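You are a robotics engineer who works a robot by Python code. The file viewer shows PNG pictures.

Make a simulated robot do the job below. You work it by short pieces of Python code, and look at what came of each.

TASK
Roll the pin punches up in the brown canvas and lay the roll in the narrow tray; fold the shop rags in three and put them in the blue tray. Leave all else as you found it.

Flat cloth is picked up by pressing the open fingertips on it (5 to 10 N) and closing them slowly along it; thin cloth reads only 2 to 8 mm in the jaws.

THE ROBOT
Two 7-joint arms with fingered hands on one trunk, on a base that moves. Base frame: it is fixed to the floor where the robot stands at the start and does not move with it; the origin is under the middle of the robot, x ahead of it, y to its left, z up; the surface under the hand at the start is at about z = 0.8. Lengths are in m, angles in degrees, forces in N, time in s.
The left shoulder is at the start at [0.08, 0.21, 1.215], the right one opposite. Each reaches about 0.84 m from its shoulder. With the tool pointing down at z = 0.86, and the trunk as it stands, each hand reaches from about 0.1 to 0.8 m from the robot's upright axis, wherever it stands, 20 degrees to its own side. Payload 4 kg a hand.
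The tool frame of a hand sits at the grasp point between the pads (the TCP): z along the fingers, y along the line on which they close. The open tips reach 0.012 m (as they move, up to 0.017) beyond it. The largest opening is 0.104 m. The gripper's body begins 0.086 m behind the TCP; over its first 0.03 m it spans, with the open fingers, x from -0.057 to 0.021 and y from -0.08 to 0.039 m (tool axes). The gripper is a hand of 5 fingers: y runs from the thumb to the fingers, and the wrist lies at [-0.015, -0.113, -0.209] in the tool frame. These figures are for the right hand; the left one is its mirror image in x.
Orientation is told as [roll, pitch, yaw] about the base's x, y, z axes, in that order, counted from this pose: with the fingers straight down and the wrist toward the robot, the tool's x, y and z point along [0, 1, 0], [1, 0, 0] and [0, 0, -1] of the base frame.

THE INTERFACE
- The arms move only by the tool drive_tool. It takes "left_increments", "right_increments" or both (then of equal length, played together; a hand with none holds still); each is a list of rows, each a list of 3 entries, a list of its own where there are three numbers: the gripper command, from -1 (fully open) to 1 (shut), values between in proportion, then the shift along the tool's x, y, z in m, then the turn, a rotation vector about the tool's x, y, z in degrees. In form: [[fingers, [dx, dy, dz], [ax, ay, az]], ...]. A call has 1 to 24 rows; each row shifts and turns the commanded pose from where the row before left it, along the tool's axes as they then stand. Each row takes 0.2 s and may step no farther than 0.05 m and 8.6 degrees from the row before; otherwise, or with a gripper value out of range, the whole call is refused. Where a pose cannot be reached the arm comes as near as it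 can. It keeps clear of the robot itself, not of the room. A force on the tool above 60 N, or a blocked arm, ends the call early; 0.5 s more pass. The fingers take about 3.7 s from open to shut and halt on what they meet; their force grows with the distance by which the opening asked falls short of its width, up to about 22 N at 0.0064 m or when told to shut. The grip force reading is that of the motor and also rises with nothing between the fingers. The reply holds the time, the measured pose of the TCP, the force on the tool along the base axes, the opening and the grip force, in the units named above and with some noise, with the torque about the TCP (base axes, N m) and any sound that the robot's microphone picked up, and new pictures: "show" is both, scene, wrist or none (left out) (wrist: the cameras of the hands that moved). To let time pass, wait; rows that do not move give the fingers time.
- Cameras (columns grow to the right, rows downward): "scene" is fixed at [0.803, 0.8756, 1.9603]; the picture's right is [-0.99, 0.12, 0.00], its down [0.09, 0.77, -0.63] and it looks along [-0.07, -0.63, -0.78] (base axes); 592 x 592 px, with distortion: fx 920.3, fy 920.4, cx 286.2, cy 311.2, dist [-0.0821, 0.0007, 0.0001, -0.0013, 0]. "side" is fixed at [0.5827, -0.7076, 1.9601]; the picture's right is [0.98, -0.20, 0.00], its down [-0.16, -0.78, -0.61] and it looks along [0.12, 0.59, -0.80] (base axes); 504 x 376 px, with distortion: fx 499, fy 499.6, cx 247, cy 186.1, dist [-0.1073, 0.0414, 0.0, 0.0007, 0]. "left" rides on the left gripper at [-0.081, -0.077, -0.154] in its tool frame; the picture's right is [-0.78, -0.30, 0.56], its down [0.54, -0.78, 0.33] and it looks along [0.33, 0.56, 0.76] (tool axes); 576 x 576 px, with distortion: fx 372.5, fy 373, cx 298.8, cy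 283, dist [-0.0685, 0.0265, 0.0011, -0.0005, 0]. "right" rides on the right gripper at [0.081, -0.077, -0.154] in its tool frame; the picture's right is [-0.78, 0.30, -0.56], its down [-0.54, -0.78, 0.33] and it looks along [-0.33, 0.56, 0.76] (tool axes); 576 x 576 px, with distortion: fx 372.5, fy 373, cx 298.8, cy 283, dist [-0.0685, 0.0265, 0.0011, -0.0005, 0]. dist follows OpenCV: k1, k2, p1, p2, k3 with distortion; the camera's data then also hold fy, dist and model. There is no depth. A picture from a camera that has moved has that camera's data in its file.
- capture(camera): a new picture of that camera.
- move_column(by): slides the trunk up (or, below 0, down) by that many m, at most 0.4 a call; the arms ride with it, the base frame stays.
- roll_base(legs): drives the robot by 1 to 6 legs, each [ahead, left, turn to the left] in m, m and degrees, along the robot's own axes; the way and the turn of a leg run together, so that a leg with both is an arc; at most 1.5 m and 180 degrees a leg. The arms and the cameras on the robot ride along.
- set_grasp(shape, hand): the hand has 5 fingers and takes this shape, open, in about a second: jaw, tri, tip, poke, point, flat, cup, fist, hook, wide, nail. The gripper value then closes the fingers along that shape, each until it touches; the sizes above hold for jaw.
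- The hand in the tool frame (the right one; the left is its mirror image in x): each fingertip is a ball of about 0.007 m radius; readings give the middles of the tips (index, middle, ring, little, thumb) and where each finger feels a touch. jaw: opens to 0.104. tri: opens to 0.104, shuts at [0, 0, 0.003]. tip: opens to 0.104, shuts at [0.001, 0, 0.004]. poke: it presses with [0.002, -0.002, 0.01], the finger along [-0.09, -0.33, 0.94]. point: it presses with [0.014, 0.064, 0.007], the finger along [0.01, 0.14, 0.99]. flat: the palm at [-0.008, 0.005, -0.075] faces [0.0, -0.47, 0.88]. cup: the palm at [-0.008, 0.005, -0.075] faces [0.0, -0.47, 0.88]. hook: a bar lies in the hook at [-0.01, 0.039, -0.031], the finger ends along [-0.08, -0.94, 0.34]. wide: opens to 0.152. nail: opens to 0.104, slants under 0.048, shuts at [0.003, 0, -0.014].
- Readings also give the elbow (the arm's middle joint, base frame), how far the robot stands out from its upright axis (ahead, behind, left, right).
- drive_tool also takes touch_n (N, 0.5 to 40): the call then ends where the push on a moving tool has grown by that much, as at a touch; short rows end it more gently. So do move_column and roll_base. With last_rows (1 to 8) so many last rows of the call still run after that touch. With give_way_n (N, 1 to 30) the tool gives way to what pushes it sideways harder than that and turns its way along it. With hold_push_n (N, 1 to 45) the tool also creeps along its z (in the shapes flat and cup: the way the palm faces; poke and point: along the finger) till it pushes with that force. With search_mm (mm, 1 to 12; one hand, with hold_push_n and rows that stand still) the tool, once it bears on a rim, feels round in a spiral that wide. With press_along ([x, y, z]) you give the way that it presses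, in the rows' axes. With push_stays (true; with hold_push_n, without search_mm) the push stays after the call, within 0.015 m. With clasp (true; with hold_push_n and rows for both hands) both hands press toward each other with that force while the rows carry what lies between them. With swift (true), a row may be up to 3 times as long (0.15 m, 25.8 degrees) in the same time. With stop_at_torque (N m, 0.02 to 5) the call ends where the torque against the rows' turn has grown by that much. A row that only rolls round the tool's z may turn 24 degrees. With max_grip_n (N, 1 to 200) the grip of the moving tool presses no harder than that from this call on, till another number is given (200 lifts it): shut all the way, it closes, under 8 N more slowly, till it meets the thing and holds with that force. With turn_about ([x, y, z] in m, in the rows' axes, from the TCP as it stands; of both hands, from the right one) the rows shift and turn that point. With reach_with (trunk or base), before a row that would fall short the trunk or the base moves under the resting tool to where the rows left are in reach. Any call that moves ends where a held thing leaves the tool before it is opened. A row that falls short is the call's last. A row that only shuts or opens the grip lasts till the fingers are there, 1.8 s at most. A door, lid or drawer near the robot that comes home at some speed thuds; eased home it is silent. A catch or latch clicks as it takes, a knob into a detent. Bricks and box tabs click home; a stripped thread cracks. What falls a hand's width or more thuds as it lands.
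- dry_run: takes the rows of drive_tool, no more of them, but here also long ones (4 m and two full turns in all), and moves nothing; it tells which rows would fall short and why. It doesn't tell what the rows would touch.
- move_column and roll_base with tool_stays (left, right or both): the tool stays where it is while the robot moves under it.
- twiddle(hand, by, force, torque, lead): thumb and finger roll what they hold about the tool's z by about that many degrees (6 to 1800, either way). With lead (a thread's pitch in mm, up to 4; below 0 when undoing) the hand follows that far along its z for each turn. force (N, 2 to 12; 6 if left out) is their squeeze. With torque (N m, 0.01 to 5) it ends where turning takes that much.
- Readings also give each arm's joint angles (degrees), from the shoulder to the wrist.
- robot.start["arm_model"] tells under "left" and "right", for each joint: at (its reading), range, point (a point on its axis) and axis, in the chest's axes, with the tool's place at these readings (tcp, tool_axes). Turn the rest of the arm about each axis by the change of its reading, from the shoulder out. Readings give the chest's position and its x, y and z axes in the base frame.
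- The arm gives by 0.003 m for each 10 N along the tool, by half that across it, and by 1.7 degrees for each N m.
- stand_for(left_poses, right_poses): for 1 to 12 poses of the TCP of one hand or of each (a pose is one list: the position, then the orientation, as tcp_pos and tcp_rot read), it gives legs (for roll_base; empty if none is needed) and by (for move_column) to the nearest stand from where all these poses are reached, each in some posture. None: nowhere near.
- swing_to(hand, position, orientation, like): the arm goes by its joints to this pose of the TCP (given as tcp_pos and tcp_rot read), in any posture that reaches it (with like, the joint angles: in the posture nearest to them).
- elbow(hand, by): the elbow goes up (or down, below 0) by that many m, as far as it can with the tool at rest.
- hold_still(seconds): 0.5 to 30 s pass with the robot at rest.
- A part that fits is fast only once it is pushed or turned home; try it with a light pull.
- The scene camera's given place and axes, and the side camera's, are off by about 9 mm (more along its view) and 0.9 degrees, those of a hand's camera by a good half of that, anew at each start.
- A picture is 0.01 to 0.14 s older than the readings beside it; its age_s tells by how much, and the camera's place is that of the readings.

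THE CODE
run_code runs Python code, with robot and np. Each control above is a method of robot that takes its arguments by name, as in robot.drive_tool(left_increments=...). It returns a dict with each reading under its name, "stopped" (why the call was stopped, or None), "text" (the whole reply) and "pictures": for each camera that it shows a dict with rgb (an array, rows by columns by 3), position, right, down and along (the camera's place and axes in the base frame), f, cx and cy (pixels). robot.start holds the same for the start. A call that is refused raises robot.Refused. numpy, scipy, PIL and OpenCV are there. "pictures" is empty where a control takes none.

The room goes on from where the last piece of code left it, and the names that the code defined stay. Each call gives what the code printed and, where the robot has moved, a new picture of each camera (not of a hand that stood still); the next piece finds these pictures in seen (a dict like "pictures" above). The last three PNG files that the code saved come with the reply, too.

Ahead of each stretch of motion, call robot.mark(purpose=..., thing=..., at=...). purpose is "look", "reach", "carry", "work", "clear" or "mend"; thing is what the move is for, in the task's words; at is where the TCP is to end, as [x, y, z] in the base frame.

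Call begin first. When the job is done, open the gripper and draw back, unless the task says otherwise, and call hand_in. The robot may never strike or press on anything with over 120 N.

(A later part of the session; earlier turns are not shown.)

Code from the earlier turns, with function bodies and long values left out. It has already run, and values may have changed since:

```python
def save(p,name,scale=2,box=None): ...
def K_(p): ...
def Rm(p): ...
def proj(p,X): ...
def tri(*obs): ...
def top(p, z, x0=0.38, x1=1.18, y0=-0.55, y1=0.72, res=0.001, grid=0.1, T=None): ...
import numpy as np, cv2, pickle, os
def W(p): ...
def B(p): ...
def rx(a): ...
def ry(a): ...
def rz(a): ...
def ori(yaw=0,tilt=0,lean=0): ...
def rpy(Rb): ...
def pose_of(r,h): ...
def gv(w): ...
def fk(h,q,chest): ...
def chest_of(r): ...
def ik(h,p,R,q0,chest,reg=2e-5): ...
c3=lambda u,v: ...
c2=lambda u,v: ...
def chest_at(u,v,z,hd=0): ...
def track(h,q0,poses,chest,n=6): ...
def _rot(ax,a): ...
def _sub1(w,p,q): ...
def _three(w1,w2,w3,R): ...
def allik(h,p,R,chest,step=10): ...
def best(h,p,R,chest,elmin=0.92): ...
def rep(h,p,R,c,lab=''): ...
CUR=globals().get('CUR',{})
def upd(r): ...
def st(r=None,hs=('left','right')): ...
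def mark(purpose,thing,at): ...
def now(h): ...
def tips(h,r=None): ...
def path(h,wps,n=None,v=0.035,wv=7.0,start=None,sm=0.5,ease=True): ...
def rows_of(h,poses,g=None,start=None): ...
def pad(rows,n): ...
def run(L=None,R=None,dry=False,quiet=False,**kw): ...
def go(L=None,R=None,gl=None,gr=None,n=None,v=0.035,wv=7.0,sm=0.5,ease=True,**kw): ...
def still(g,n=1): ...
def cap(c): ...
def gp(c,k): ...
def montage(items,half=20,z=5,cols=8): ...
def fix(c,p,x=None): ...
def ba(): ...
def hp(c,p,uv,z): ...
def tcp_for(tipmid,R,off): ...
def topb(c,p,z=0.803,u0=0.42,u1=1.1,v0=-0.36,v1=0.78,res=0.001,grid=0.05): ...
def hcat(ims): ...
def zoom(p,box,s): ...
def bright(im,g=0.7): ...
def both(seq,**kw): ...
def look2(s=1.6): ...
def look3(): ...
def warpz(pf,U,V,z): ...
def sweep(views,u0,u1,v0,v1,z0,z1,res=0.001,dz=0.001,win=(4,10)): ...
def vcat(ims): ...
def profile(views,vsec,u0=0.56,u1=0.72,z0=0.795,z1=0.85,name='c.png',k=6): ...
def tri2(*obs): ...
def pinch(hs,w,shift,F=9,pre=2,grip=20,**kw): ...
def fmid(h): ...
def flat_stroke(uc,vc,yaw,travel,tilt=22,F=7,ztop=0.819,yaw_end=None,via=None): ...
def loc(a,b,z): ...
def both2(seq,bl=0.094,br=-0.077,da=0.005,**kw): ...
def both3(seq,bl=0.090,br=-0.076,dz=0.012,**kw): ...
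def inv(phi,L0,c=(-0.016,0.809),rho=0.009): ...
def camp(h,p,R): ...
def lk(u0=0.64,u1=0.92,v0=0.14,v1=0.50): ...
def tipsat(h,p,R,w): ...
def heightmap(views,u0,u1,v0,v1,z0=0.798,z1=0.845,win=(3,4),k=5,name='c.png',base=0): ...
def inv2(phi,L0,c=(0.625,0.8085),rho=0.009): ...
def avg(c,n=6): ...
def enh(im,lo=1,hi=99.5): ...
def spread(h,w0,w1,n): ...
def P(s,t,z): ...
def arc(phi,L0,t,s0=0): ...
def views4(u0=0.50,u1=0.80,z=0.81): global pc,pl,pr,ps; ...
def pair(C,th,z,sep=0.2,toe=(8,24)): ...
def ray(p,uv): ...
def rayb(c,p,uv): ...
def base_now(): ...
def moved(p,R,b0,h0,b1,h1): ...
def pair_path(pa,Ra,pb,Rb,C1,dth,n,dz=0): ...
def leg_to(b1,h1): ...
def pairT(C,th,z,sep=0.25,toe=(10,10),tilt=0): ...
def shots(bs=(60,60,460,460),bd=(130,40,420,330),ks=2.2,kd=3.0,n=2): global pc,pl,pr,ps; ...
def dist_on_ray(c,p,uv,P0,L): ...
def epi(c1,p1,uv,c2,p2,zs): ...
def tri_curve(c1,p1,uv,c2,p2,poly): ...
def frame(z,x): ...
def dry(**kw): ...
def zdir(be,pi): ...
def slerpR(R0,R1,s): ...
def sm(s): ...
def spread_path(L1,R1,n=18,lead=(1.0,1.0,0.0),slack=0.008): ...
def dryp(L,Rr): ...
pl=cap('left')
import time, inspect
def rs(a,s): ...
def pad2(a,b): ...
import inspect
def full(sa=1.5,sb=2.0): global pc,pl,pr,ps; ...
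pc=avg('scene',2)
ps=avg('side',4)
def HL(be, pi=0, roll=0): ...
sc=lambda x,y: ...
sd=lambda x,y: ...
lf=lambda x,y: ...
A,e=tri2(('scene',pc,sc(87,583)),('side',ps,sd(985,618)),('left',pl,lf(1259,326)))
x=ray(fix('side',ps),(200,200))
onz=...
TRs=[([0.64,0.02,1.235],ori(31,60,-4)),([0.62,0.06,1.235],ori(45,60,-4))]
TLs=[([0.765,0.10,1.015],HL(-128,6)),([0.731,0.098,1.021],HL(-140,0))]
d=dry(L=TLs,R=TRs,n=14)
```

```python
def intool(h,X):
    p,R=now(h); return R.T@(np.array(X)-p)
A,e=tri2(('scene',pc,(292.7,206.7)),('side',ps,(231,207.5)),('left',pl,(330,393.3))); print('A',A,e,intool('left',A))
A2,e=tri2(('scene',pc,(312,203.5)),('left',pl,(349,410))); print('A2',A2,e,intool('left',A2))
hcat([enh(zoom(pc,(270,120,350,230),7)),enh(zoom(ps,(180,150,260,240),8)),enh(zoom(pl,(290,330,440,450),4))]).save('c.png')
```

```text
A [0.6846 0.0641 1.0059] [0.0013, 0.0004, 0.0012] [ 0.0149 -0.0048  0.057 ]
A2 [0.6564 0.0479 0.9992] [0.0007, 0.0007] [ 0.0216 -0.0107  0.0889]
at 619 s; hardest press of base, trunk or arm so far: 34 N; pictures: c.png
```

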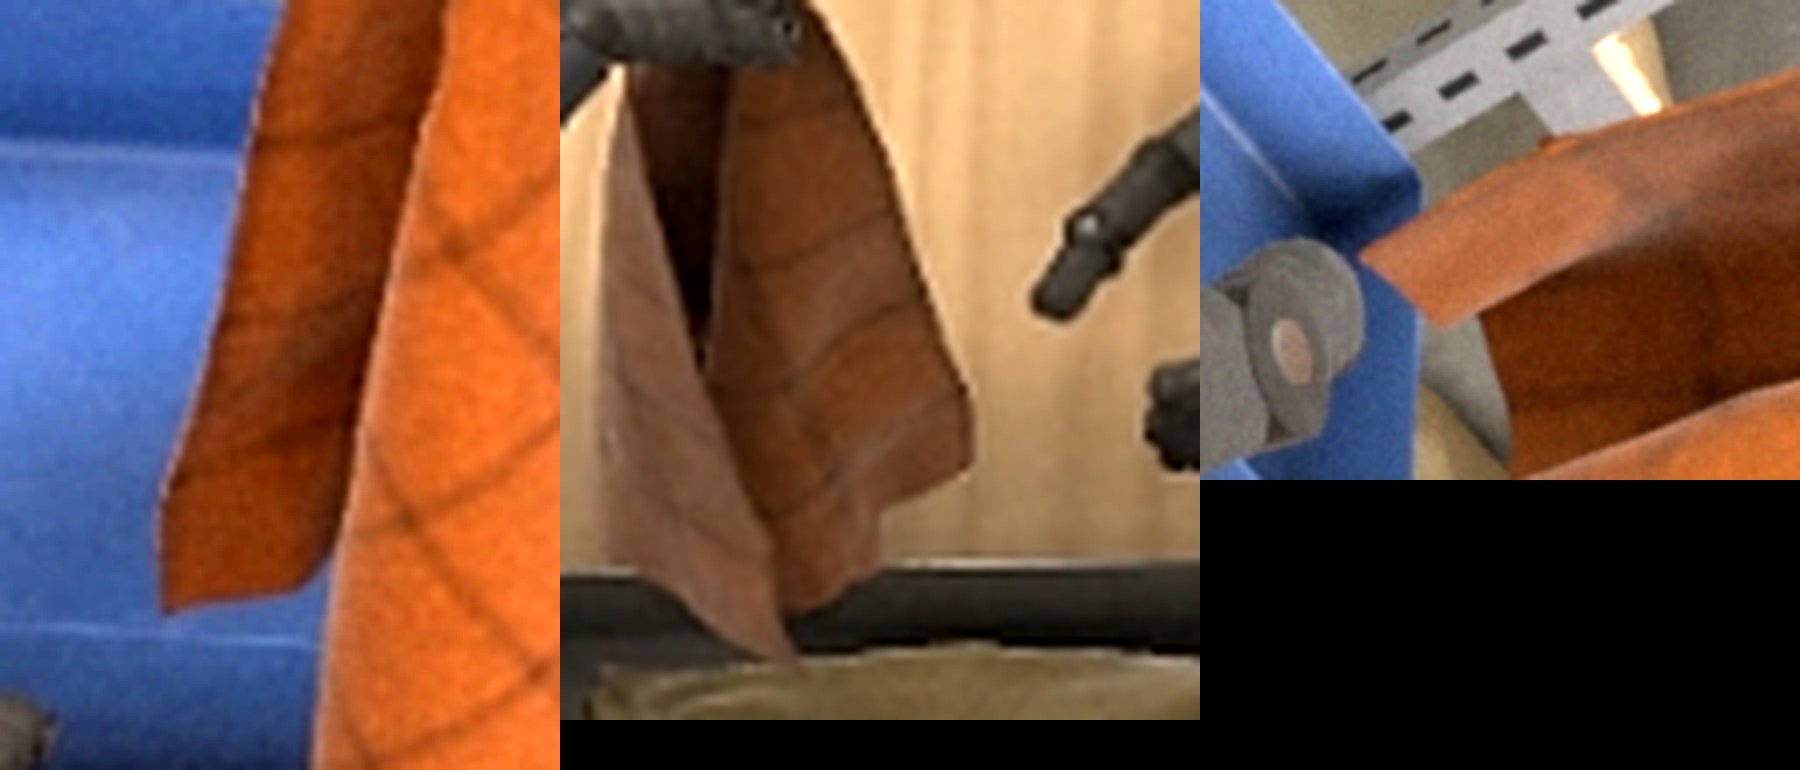

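```python
p,R=now('left'); T=(p+R@np.array([-0.003,-0.007,0.074]),R)
mark('reach','shop rag (orange)',T[0])
r=go(L=[(p+R@np.array([-0.003,-0.006,0.04]),R),T],v=0.014); assert r['stopped'] is None
time.sleep(1); pl=cap('left'); pc=cap('scene'); ps=cap('side')
hcat([enh(zoom(pc,(250,140,350,250),6)),enh(zoom(ps,(190,160,280,240),7)),enh(zoom(pl,(200,260,420,460),3))]).save('c.png')
print(intool('left',A))
```

```text
t 621.1 stopped None
  left p [0.6701 0.0547 1.0241] lean,tilt,yaw [-89.9   0.3 -49.7] F [ 0.4  2.9 -3.1] w 0.034 gf 0.0 q [ -69.  -17.  109.   59.  103. -102.  -25.] el [0.47 0.28 1.11]
  > stops so far: 2
[ 0.0182  0.0022 -0.017 ]
at 624 s; hardest press of base, trunk or arm so far: 34 N; pictures: scene, left, side, c.png
```

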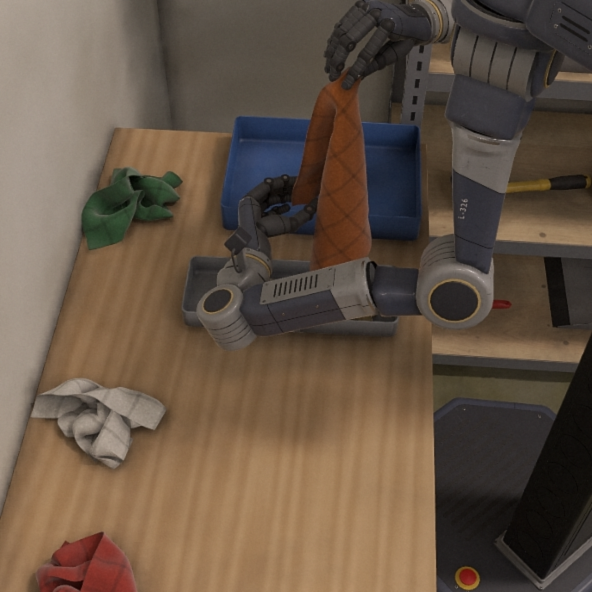

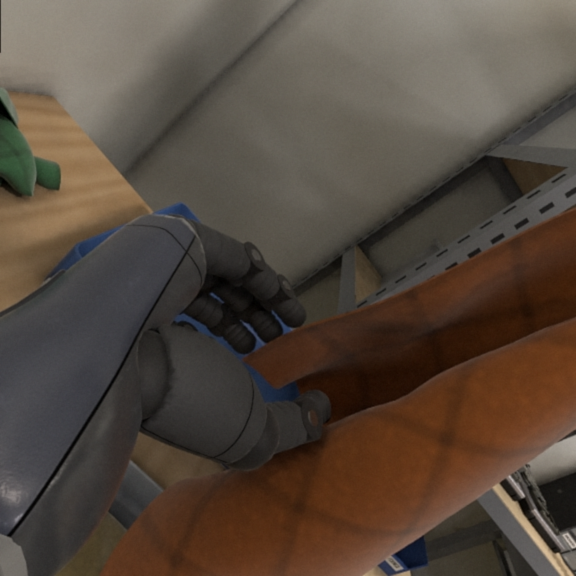

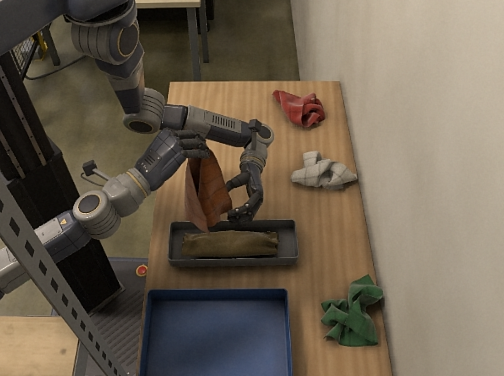

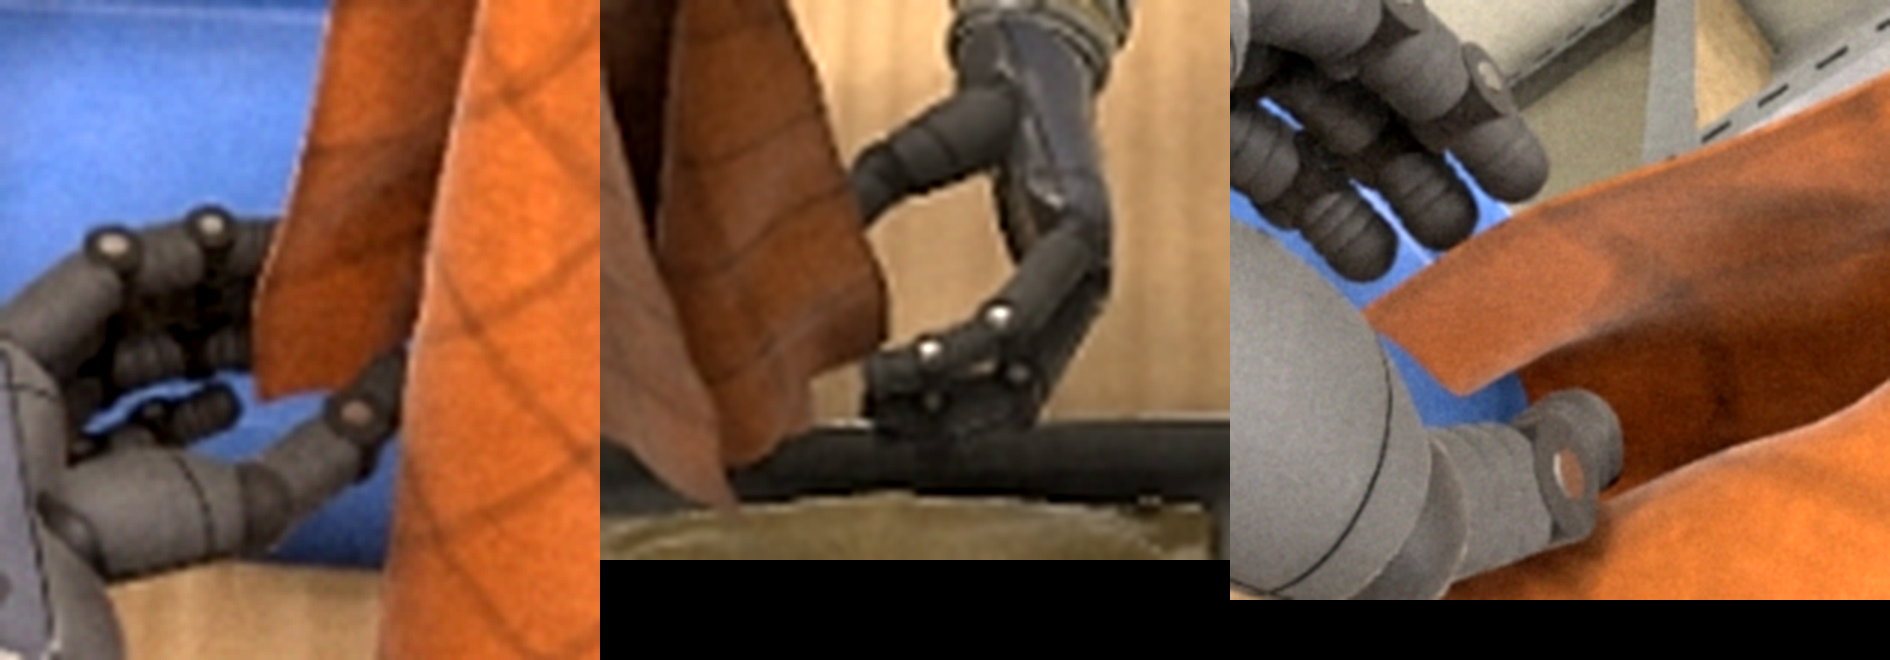

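```python
mark('reach','shop rag (orange)',now('left')[0])
r=run(still(1.0,2),None,max_grip_n=16); assert r['stopped'] is None
def eul(R):
    from scipy.optimize import least_squares
    from scipy.spatial.transform import Rotation as Ro
    best_=None
    for y0 in (-120,-40,40):
      for l0 in (-70,0,70):
        s=least_squares(lambda x:Ro.from_matrix(ori(*x).T@R).as_rotvec(),[y0,10,l0])
        if s.cost<1e-9 and abs(s.x[1])<=90 and (best_ is None or np.abs(s.x).sum()<np.abs(best_).sum()): best_=s.x
    return best_
print(eul(now('left')[1]),eul(now('right')[1]))
def q3(a,m,b,s): # quadratic through a (0), m (0.5), b (1)
    a,m,b=map(lambda x:np.array(x,float),(a,m,b)); c=2*m-(a+b)/2; return (1-s)**2*a+2*s*(1-s)*c+s*s*b
def spread3(Lm,Rm,L1,R1,n=24,lmid=0.212):
    pa,Ra=now('left'); pb,Rb=now('right'); ea,eb=eul(Ra),eul(Rb); L=[];Rr=[]
    l0=np.linalg.norm(pa-pb); l1=np.linalg.norm(np.array(L1[0])-R1[0])
    for i in range(1,n+1):
        t=i/n; s=0.5*t+0.5*sm(t)
        a=q3(pa,Lm[0],L1[0],s); b=q3(pb,Rm[0],R1[0],s); d=a-b; d*=q3(l0,lmid,l1,s)/np.linalg.norm(d); C=(a+b)/2
        L.append((C+d/2,ori(*q3(ea,Lm[1],L1[1],s)))); Rr.append((C-d/2,ori(*q3(eb,Rm[1],R1[1],s))))
    return L,Rr
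for zf in (1.14,1.16):
    L,Rr=spread3(([0.79,0.07,1.115],(-60,0,-45)),([0.635,-0.025,1.215],(-18,28,3)),([0.76,-0.15,zf],(-96,0,-5)),([0.54,-0.15,zf],(-65,0,12)))
    print(zf,dryp(L,Rr))
pl=cap('left'); enh(zoom(pl,(180,240,440,460),3)).save('c.png')
```

```text
t 626.3 stopped None
  left p [0.67   0.0549 1.0243] lean,tilt,yaw [-89.9   0.3 -49.8] F [ 0.   3.3 -3.1] w 0.0 gf 15.8 q [ -69.  -17.  109.   60.  103. -102.  -25.] el [0.47 0.28 1.11]
  > stops so far: 2
[-49.8   0.3 -89.9] [44.8 60.2 -3.9]
1.14 left hand would fall short: row 19, 20, 21, 22, 23, 24 (row 19: joint 1, 2 at its end (1 is at the shoulder); short by 0.005 m and 1.0 degrees; another posture of the arm reaches the last pose; with r
1.16 left hand would fall short: row 19, 20, 21, 22, 23, 24 (row 19: joint 1, 2 at its end (1 is at the shoulder); short by 0.007 m and 1.0 degrees; another posture of the arm reaches the last pose; with r
at 628 s; hardest press of base, trunk or arm so far: 34 N; pictures: scene, left, side, c.png
```

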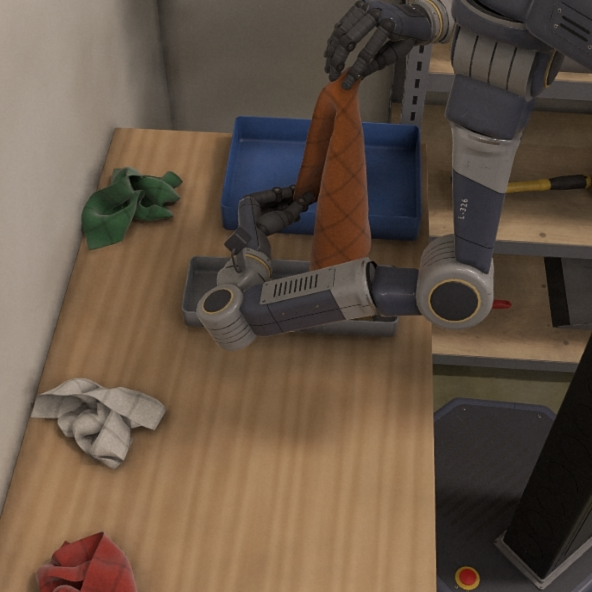

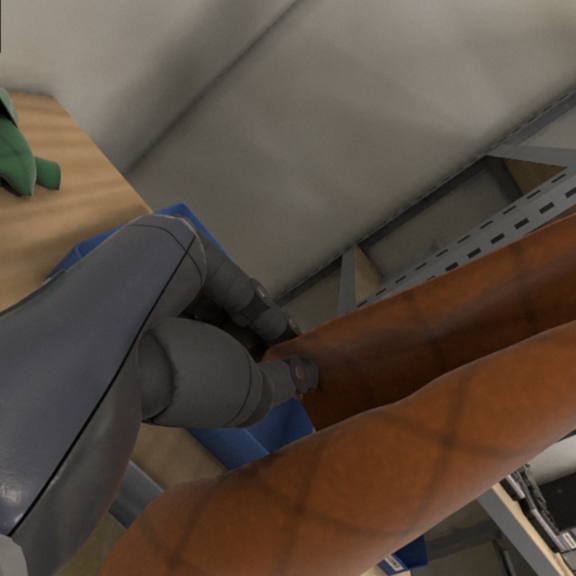

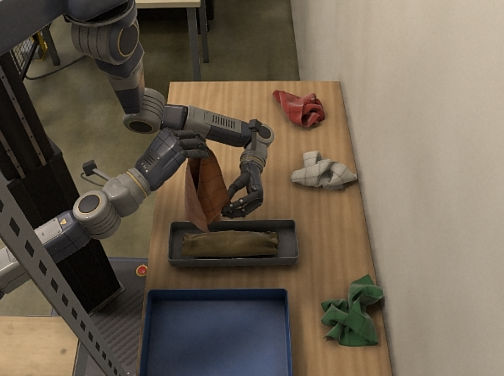

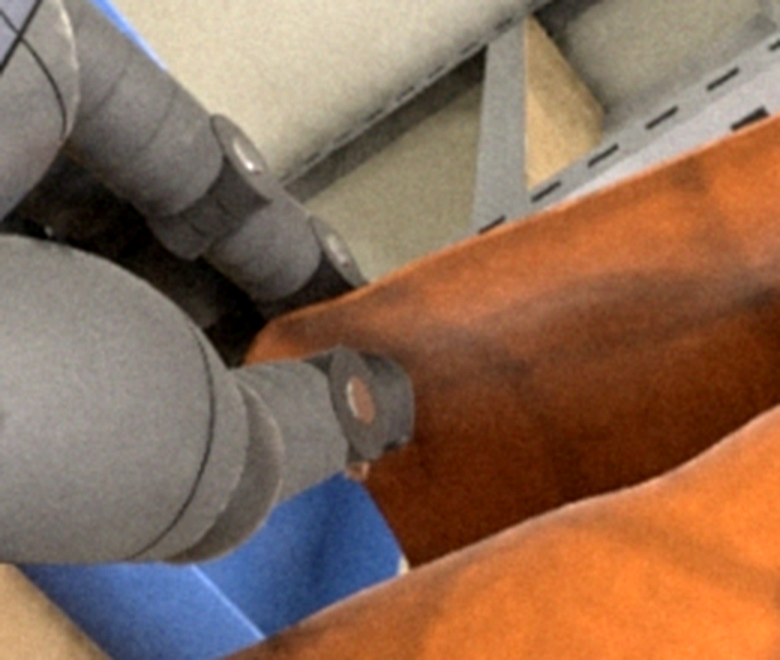

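```python
import types
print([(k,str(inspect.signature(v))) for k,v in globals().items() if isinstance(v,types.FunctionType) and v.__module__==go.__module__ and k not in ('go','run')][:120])
am=robot.start['arm_model']['left']; print(am)
```

```text
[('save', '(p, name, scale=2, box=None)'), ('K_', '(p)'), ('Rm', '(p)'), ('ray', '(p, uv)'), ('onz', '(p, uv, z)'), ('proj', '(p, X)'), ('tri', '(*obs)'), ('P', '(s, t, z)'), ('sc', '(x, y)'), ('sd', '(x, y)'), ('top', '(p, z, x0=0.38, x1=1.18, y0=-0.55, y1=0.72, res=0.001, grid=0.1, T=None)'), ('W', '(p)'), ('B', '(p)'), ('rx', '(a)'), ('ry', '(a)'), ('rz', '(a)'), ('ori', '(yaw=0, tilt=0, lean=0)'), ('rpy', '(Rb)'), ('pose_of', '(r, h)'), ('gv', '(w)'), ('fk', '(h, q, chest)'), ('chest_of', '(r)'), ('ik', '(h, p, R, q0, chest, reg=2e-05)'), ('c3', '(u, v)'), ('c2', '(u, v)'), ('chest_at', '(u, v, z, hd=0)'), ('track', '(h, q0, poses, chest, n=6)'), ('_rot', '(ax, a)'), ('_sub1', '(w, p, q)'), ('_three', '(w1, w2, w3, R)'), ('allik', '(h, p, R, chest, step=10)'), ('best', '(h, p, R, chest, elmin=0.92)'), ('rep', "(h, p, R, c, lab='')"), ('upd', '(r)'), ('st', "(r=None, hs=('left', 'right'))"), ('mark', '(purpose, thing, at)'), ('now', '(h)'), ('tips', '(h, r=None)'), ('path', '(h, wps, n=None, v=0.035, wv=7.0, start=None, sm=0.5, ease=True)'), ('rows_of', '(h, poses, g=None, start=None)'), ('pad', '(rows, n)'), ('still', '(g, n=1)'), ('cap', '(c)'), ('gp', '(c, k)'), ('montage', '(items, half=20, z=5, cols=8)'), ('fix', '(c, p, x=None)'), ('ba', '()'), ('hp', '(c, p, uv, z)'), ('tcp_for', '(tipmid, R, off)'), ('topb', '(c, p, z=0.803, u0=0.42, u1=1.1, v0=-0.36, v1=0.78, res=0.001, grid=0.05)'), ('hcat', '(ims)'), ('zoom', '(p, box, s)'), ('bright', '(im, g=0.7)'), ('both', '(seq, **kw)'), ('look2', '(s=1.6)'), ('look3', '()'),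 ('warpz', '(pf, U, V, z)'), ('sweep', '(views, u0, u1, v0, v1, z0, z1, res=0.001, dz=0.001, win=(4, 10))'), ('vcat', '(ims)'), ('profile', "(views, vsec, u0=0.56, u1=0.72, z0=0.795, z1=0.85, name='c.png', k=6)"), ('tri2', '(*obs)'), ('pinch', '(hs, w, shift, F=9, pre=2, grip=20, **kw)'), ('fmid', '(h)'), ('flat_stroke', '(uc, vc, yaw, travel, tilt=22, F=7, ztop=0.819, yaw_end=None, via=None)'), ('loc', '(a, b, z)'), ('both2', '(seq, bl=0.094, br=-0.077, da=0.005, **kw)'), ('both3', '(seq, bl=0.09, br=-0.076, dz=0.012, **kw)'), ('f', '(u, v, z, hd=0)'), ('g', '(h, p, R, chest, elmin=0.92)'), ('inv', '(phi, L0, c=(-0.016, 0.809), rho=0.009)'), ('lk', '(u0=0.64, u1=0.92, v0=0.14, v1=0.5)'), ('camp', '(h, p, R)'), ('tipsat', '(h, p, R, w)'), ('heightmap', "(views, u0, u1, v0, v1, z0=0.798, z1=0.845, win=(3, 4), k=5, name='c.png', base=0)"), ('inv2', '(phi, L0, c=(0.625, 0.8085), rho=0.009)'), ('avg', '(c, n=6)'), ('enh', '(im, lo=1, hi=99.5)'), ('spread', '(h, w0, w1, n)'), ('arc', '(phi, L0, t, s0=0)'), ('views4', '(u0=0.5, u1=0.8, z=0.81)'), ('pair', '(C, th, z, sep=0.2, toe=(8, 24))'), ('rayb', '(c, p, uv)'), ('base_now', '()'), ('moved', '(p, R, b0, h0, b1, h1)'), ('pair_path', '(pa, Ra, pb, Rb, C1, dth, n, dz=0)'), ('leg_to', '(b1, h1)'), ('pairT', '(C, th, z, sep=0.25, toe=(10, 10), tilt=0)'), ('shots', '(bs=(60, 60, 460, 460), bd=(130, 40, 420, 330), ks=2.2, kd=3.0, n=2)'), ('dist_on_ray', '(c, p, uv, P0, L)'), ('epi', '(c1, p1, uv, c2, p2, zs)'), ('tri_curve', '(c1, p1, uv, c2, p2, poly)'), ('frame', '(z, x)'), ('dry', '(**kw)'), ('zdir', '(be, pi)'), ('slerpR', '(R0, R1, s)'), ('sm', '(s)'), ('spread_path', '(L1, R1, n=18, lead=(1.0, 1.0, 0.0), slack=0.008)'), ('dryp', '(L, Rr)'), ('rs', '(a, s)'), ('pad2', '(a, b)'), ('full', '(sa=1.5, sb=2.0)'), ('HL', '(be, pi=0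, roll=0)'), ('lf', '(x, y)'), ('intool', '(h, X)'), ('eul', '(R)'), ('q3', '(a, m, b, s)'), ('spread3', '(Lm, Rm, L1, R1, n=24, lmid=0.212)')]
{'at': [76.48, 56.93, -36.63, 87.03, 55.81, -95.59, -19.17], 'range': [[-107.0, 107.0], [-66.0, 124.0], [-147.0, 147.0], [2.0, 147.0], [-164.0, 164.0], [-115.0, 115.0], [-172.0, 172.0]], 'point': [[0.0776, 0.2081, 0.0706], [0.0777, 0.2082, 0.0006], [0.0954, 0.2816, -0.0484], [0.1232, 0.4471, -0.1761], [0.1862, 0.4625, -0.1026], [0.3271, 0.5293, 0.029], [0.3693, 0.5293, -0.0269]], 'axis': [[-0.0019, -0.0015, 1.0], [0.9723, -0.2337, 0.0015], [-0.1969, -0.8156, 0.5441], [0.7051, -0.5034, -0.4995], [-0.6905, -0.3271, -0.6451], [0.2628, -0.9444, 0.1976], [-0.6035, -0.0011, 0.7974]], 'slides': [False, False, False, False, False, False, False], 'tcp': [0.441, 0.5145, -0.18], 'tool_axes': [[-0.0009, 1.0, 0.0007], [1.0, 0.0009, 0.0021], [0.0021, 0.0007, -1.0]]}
at 628 s; hardest press of base, trunk or arm so far: 34 N; pictures: none, as the robot has not moved
```

```python
c=chest_of(CUR)
rep('left',np.array([0.76,-0.15,1.14]),ori(-96,0,-5),c); rep('right',np.array([0.54,-0.15,1.14]),ori(-65,0,12),c)
rep('left',np.array([0.76,-0.30,0.95]),ori(-96,0,-5),c); rep('right',np.array([0.54,-0.30,0.95]),ori(-65,0,12),c)
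fin=(([0.76,-0.15,1.14],(-96,0,-5)),([0.54,-0.15,1.14],(-65,0,12)))
for Lm,Rm_ in [(([0.76,-0.04,1.09],(-40,0,-60)),([0.63,-0.09,1.23],(-18,28,3))),
              (([0.76,-0.06,1.08],(-25,0,-55)),([0.63,-0.09,1.23],(-18,28,3))),
              (([0.74,-0.03,1.08],(-55,0,-45)),([0.60,-0.09,1.22],(-18,28,3))),
              (([0.72,-0.03,1.08],(-45,0,-40)),([0.59,-0.09,1.22],(-18,28,3)))]:
    L,Rr=spread3(Lm,Rm_,*fin); print(dryp(L,Rr))
```

```text
left  [ 0.76 -0.15  1.14] ('m48', array([ 53.,  70., -77.,  81.,  88., -67., -25.]), array([0.7292, 0.2458, 1.2959]))
   right  [ 0.54 -0.15  1.14] ('m28', array([   4.,   96., -108.,  111.,   52.,  -86.,  135.]), array([ 0.3095, -0.3255,  1.4376]))
   left  [ 0.76 -0.3   0.95] ('m19', array([  0.,  54.,  -1.,  21.,  37., -58., -61.]), array([0.6079, 0.0299, 1.2112]))
   right  [ 0.54 -0.3   0.95] ('m55', array([-26.,  10.,   4.,  85., -17., -60.,  47.]), array([ 0.1726, -0.0916,  1.1031]))
left hand would fall short: row 18, 19, 20, 21, 22, 23, 24 (row 18: joint 1, 2 at its end (1 is at the shoulder); short by 0.008 m and 4.0 degrees; another posture of the arm reaches the last pose; wi
OK
left hand would fall short: row 18, 19, 20, 21, 22, 23, 24 (row 18: joint 1, 2 at its end (1 is at the shoulder); short by 0.012 m and 4.0 degrees; another posture of the arm reaches the last pose; wi
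left hand would fall short: row 18, 19, 20, 21, 22, 23, 24 (row 18: joint 1, 2 at its end (1 is at the shoulder); short by 0.004 m and 1.0 degrees; another posture of the arm reaches the last pose; wi
at 632 s; hardest press of base, trunk or arm so far: 34 N; pictures: scene, side
```

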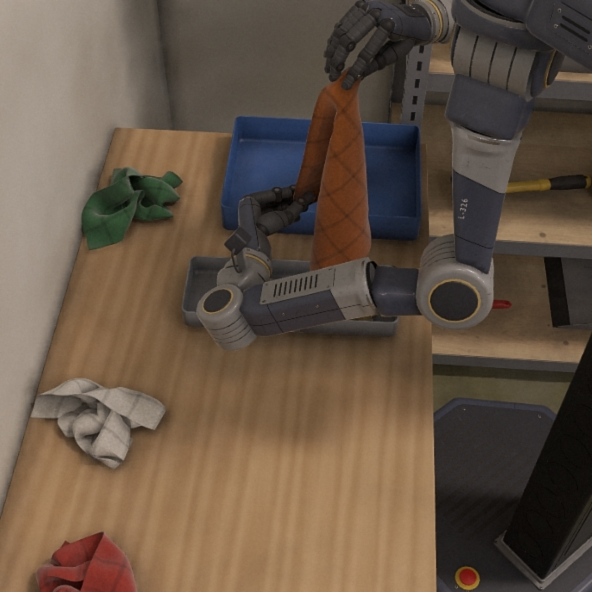

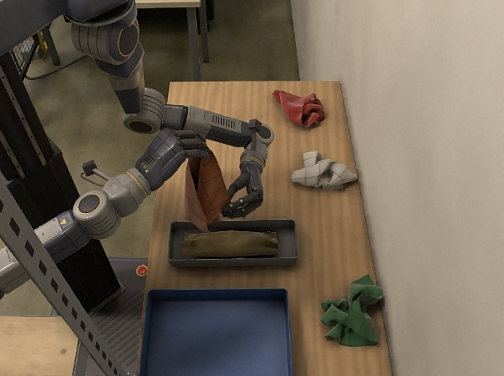

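```python
WR={'right':np.array([-0.015,-0.113,-0.209]),'left':np.array([0.015,-0.113,-0.209])}
def worst(poses,c=None,h='right'):
    c=c or chest_of(CUR); S=c[0]+c[1]@np.array([0.078,-0.208 if h=='right' else 0.208,0.0]); out=[]
    for p,R in poses:
        w=p+R@WR[h]; D=np.linalg.norm(w-S); a=(w-S)/D; l1,l2=0.305,0.305
        x=(D*D+l1*l1-l2*l2)/(2*D); rho=np.sqrt(max(l1*l1-x*x,0)); out.append(S[1]+x*a[1]-rho*np.sqrt(1-a[1]**2))
    return np.array(out)
print('now',worst([now('right')]).round(3))
fin=(([0.76,-0.13,1.14],(-96,0,-5)),([0.54,-0.13,1.14],(-65,0,12)))
cands={}
for k,(Lm,Rm_) in enumerate([(([0.76,-0.06,1.08],(-25,0,-55)),([0.64,0.0,1.225],(-18,28,3))),
              (([0.76,-0.05,1.08],(-20,0,-55)),([0.65,0.0,1.225],(-18,28,3))),
              (([0.76,-0.07,1.08],(-20,0,-55)),([0.65,-0.03,1.225],(-22,28,3))),
              (([0.77,-0.07,1.09],(-15,0,-55)),([0.66,-0.03,1.235],(-22,28,3)))]):
    L,Rr=spread3(Lm,Rm_,*fin,lmid=0.195); cands[k]=(L,Rr); print(k,dryp(L,Rr)[:150]); print('  ',worst(Rr)[::2].round(3))
```

```text
now [-0.342]
0 OK
   [-0.34  -0.334 -0.322 -0.304 -0.284 -0.268 -0.259 -0.259 -0.268 -0.284 -0.302 -0.32 ]
1 OK
   [-0.34  -0.333 -0.32  -0.302 -0.282 -0.266 -0.257 -0.257 -0.267 -0.283 -0.302 -0.32 ]
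2 OK
   [-0.341 -0.337 -0.327 -0.311 -0.293 -0.278 -0.27  -0.271 -0.279 -0.292 -0.307 -0.322]
3 OK
   [-0.341 -0.336 -0.326 -0.309 -0.291 -0.276 -0.268 -0.269 -0.277 -0.29  -0.306 -0.321]
at 637 s; hardest press of base, trunk or arm so far: 34 N; pictures: scene, side
```

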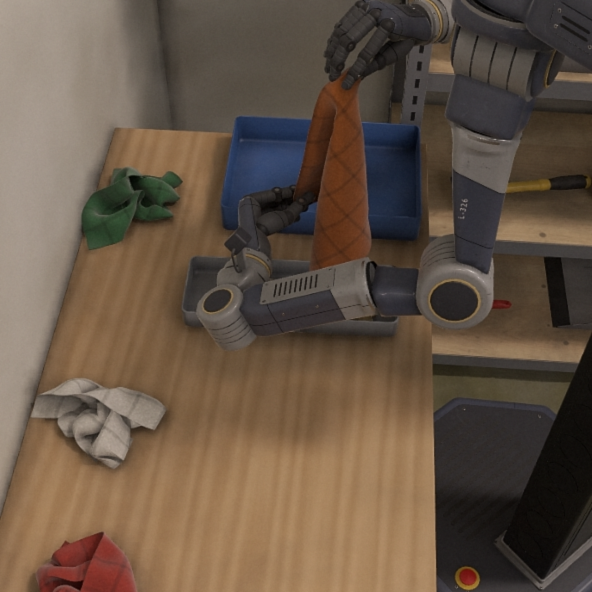

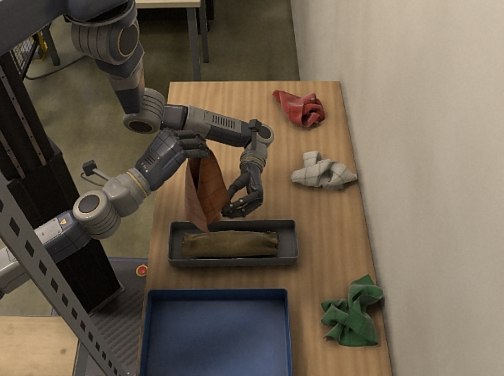

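```python
L,Rr=cands[1]
mark('work','shop rag (orange)',L[-1][0])
r=run(rows_of('left',L),rows_of('right',Rr)); assert r['stopped'] is None
time.sleep(1.5); full()
```

```text
Traceback (most recent call last):
  File "code220", line 3, in <module>
    r=run(rows_of('left',L),rows_of('right',Rr)); assert r['stopped'] is None
Refused: row 20 steps farther than a row can; nothing moved
at 638 s; hardest press of base, trunk or arm so far: 34 N; pictures: scene, side
```

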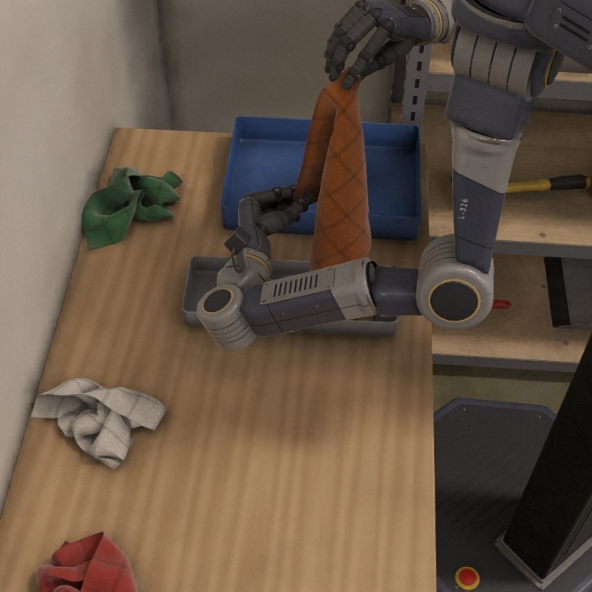

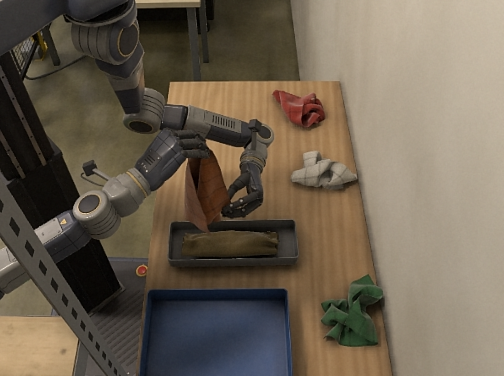

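```python
from scipy.spatial.transform import Rotation as Ro
def resamp(L,Rr,v=0.03,wv=7.5,nmax=24,ease=True,n=None):
    seqs=[]
    if L is not None: seqs.append([now('left')]+list(L))
    if Rr is not None: seqs.append([now('right')]+list(Rr))
    N=len(seqs[0]); cst=[0]
    for i in range(1,N):
        cst.append(max(max(np.linalg.norm(np.array(s[i][0])-s[i-1][0])/v, np.degrees(np.linalg.norm(Ro.from_matrix(s[i-1][1].T@s[i][1]).as_rotvec()))/wv) for s in seqs)+1e-9)
    S=np.cumsum(cst); n=n or min(nmax,int(np.ceil(S[-1]+(1 if ease else 0))))
    w=np.ones(n)
    if ease and n>3: w[0]=w[-1]=0.55
    T=np.cumsum(w)/w.sum()*S[-1]; out=[]
    for s in seqs:
        o=[]
        for t in T:
            i=min(max(np.searchsorted(S,t),1),N-1); f_=(t-S[i-1])/(S[i]-S[i-1])
            o.append((np.array(s[i-1][0])*(1-f_)+np.array(s[i][0])*f_,slerpR(s[i-1][1],s[i][1],f_)))
        out.append(o)
    print('rows',n,'load',(S[-1]/w.sum()).round(2))
    return (out[0] if L is not None else None),(out[-1] if Rr is not None else None)
L,Rr=spread3(([0.76,-0.05,1.08],(-20,0,-55)),([0.65,0.0,1.225],(-18,28,3)),*fin,lmid=0.195,n=100)
L,Rr=resamp(L,Rr); d=dryp(L,Rr); print(d)
if d=='OK':
    mark('work','shop rag (orange)',L[-1][0])
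    r=run(rows_of('left',L),rows_of('right',Rr)); assert r['stopped'] is None
    time.sleep(1.5); full()
```

```text
rows 23 load 0.97
OK
t 643.1 stopped stopped in row 4 (right hand): the arm was blocked (forearm on something outside); the commanded pose is now the measured one
  left p [0.6922 0.0327 1.034 ] lean,tilt,yaw [-84.3   0.1 -36.7] F [ 0.   0.4 -2.6] w 0.0 gf 15.9 q [-51.  -4. 108.  73.  86. -98. -20.] el [0.43 0.22 1.1 ]
  right p [0.6364 0.0565 1.2389] lean,tilt,yaw [-0.6 54.7 30.8] F [-1.4 -0.3  2.4] w 0.0 gf 16.1 q [  11.   63. -101.  107.  -39.  -21.   99.] el [ 0.26 -0.32  1.27]
  > stops so far: 3
  > stopped in row 4 (right hand): the arm was blocked (forearm on something outside); the commanded pose is now the measured one
Traceback (most recent call last):
  File "code221", line 25, in <module>
    r=run(rows_of('left',L),rows_of('right',Rr)); assert r['stopped'] is None
                                                         ^^^^^^^^^^^^^^^^^^^^
AssertionError
at 643 s; hardest press of base, trunk or arm so far: 73 N; pictures: scene, right, left, side
```

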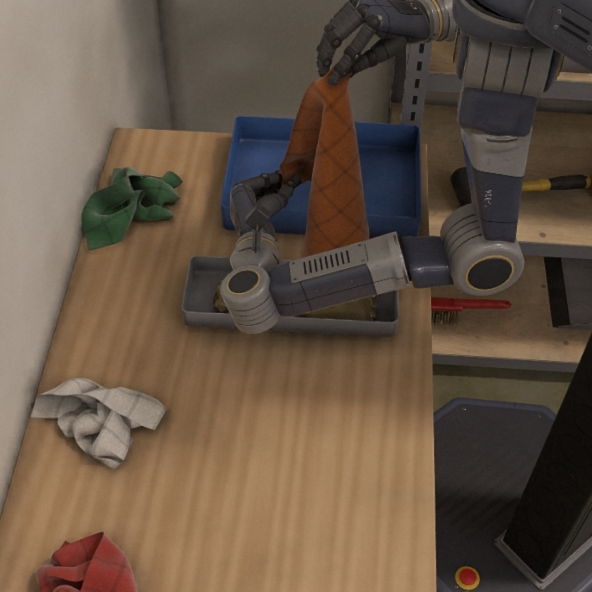

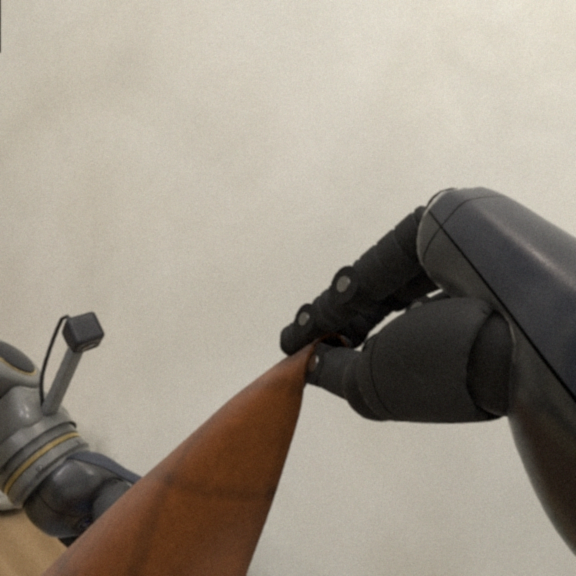

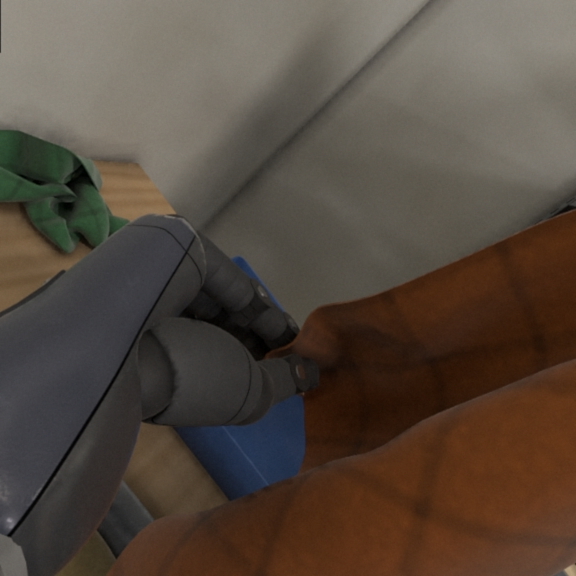

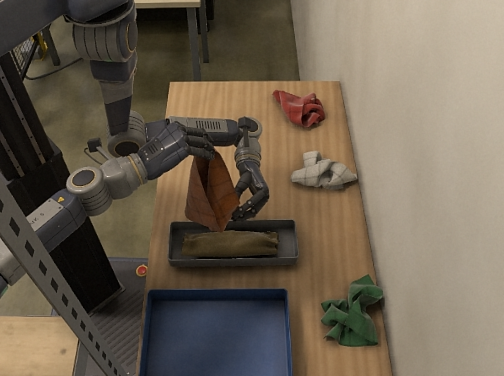

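```python
print(base_now())
b1,h1=np.array([0.24,0.23]),-72
for z in (1.40,1.33):
    c=chest_at(0.245,0.225,z,h1); print('chest',z)
    for v,zz in [(-0.13,1.14),(-0.30,0.95),(-0.2,0.85)]:
        rep('left',np.array([0.76,v,zz]),ori(-96,0,-5),c); rep('right',np.array([0.54,v,zz]),ori(-65,0,12),c); print('   worst',worst([(np.array([0.54,v,zz]),ori(-65,0,12))],c).round(3))
leg=leg_to(b1,h1); print(leg)
b0,h0=base_now()
mark('mend','shop rag (orange)',moved(*now('right'),b0,h0,b1,h1)[0])
r=upd(robot.roll_base(legs=[leg] if np.ndim(leg)==1 else leg)); st(); print(base_now())
time.sleep(1); full()
```

```text
(array([0.2407, 0.1234]), -47.7)
chest 1.4
   left  [ 0.76 -0.13  1.14] ('m33', array([ 74.,  58., -63.,  85.,  74., -79., -25.]), array([0.7155, 0.243 , 1.2337]))
   right  [ 0.54 -0.13  1.14] ('m39', array([ -7.,  85., -97.,  89.,  47., -74., 102.]), array([ 0.1767, -0.1937,  1.3785]))
   worst [-0.199]
   left  [ 0.76 -0.3   0.95] ('m20', array([ 25.,  55., -14.,  22.,  46., -55., -57.]), array([0.6287, 0.0468, 1.2114]))
   right  [ 0.54 -0.3   0.95] ('m41', array([  -9.,   66., -104.,   43.,   46.,  -36.,   79.]), array([ 0.1738, -0.1701,  1.2829]))
   worst [-0.183]
   left  [ 0.76 -0.2   0.85] ('m27', array([ 35.,  39., -17.,  29.,  52., -52., -70.]), array([0.6098, 0.1158, 1.1555]))
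   right  [ 0.54 -0.2   0.85] ('m38', array([ -17.,   52., -103.,   40.,   22.,  -36.,  101.]), array([ 0.191 , -0.1222,  1.2211]))
   worst [-0.141]
chest 1.33
   left  [ 0.76 -0.13  1.14] ('m31', array([ 76.,  72., -66.,  86.,  86., -78., -18.]), array([0.7488, 0.2514, 1.2322]))
   right  [ 0.54 -0.13  1.14] ('m31', array([ -7.,  88., -86.,  90.,  51., -84.,  94.]), array([ 0.1758, -0.1946,  1.3176]))
   worst [-0.201]
   left  [ 0.76 -0.3   0.95] ('m35', array([ 29.,  54., -21.,  37.,  46., -65., -45.]), array([0.6409, 0.0608, 1.1403]))
   right  [ 0.54 -0.3   0.95] ('m53', array([ -3.,  65., -86.,  55.,  38., -50.,  69.]), array([ 0.1465, -0.1741,  1.2007]))
   worst [-0.2]
   left  [ 0.76 -0.2   0.85] ('m46', array([ 42.,  37., -27.,  48.,  49., -62., -55.]), array([0.6148, 0.1412, 1.0796]))
   right  [ 0.54 -0.2   0.85] ('m55', array([ -8.,  51., -89.,  57.,  17., -49.,  88.]), array([ 0.1522, -0.1319,  1.1404]))
   worst [-0.172]
[-0.09321276328370368, 0.05328423142041945, -24.299999999999997]
t 646.4 stopped None
  left p [ 0.6162 -0.0369  1.0345] lean,tilt,yaw [-84.3   0.1 -61. ] F [ 0.3  2.3 -5.8] w 0.0 gf 15.6 q [-51.  -4. 108.  74.  86. -99. -20.] el [0.46 0.24 1.1 ]
  right p [0.5748 0.0083 1.2391] lean,tilt,yaw [-0.7 54.7  6.7] F [-2.1 -0.4  2.1] w 0.0 gf 16.0 q [  11.   63. -101.  107.  -38.  -21.   99.] el [ 0.08 -0.18  1.27]
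  > stops so far: 3
(array([0.2398, 0.2289]), -72.3)
at 650 s; hardest press of base, trunk or arm so far: 73 N; pictures: scene, right, left, side, a.png, b.png
```

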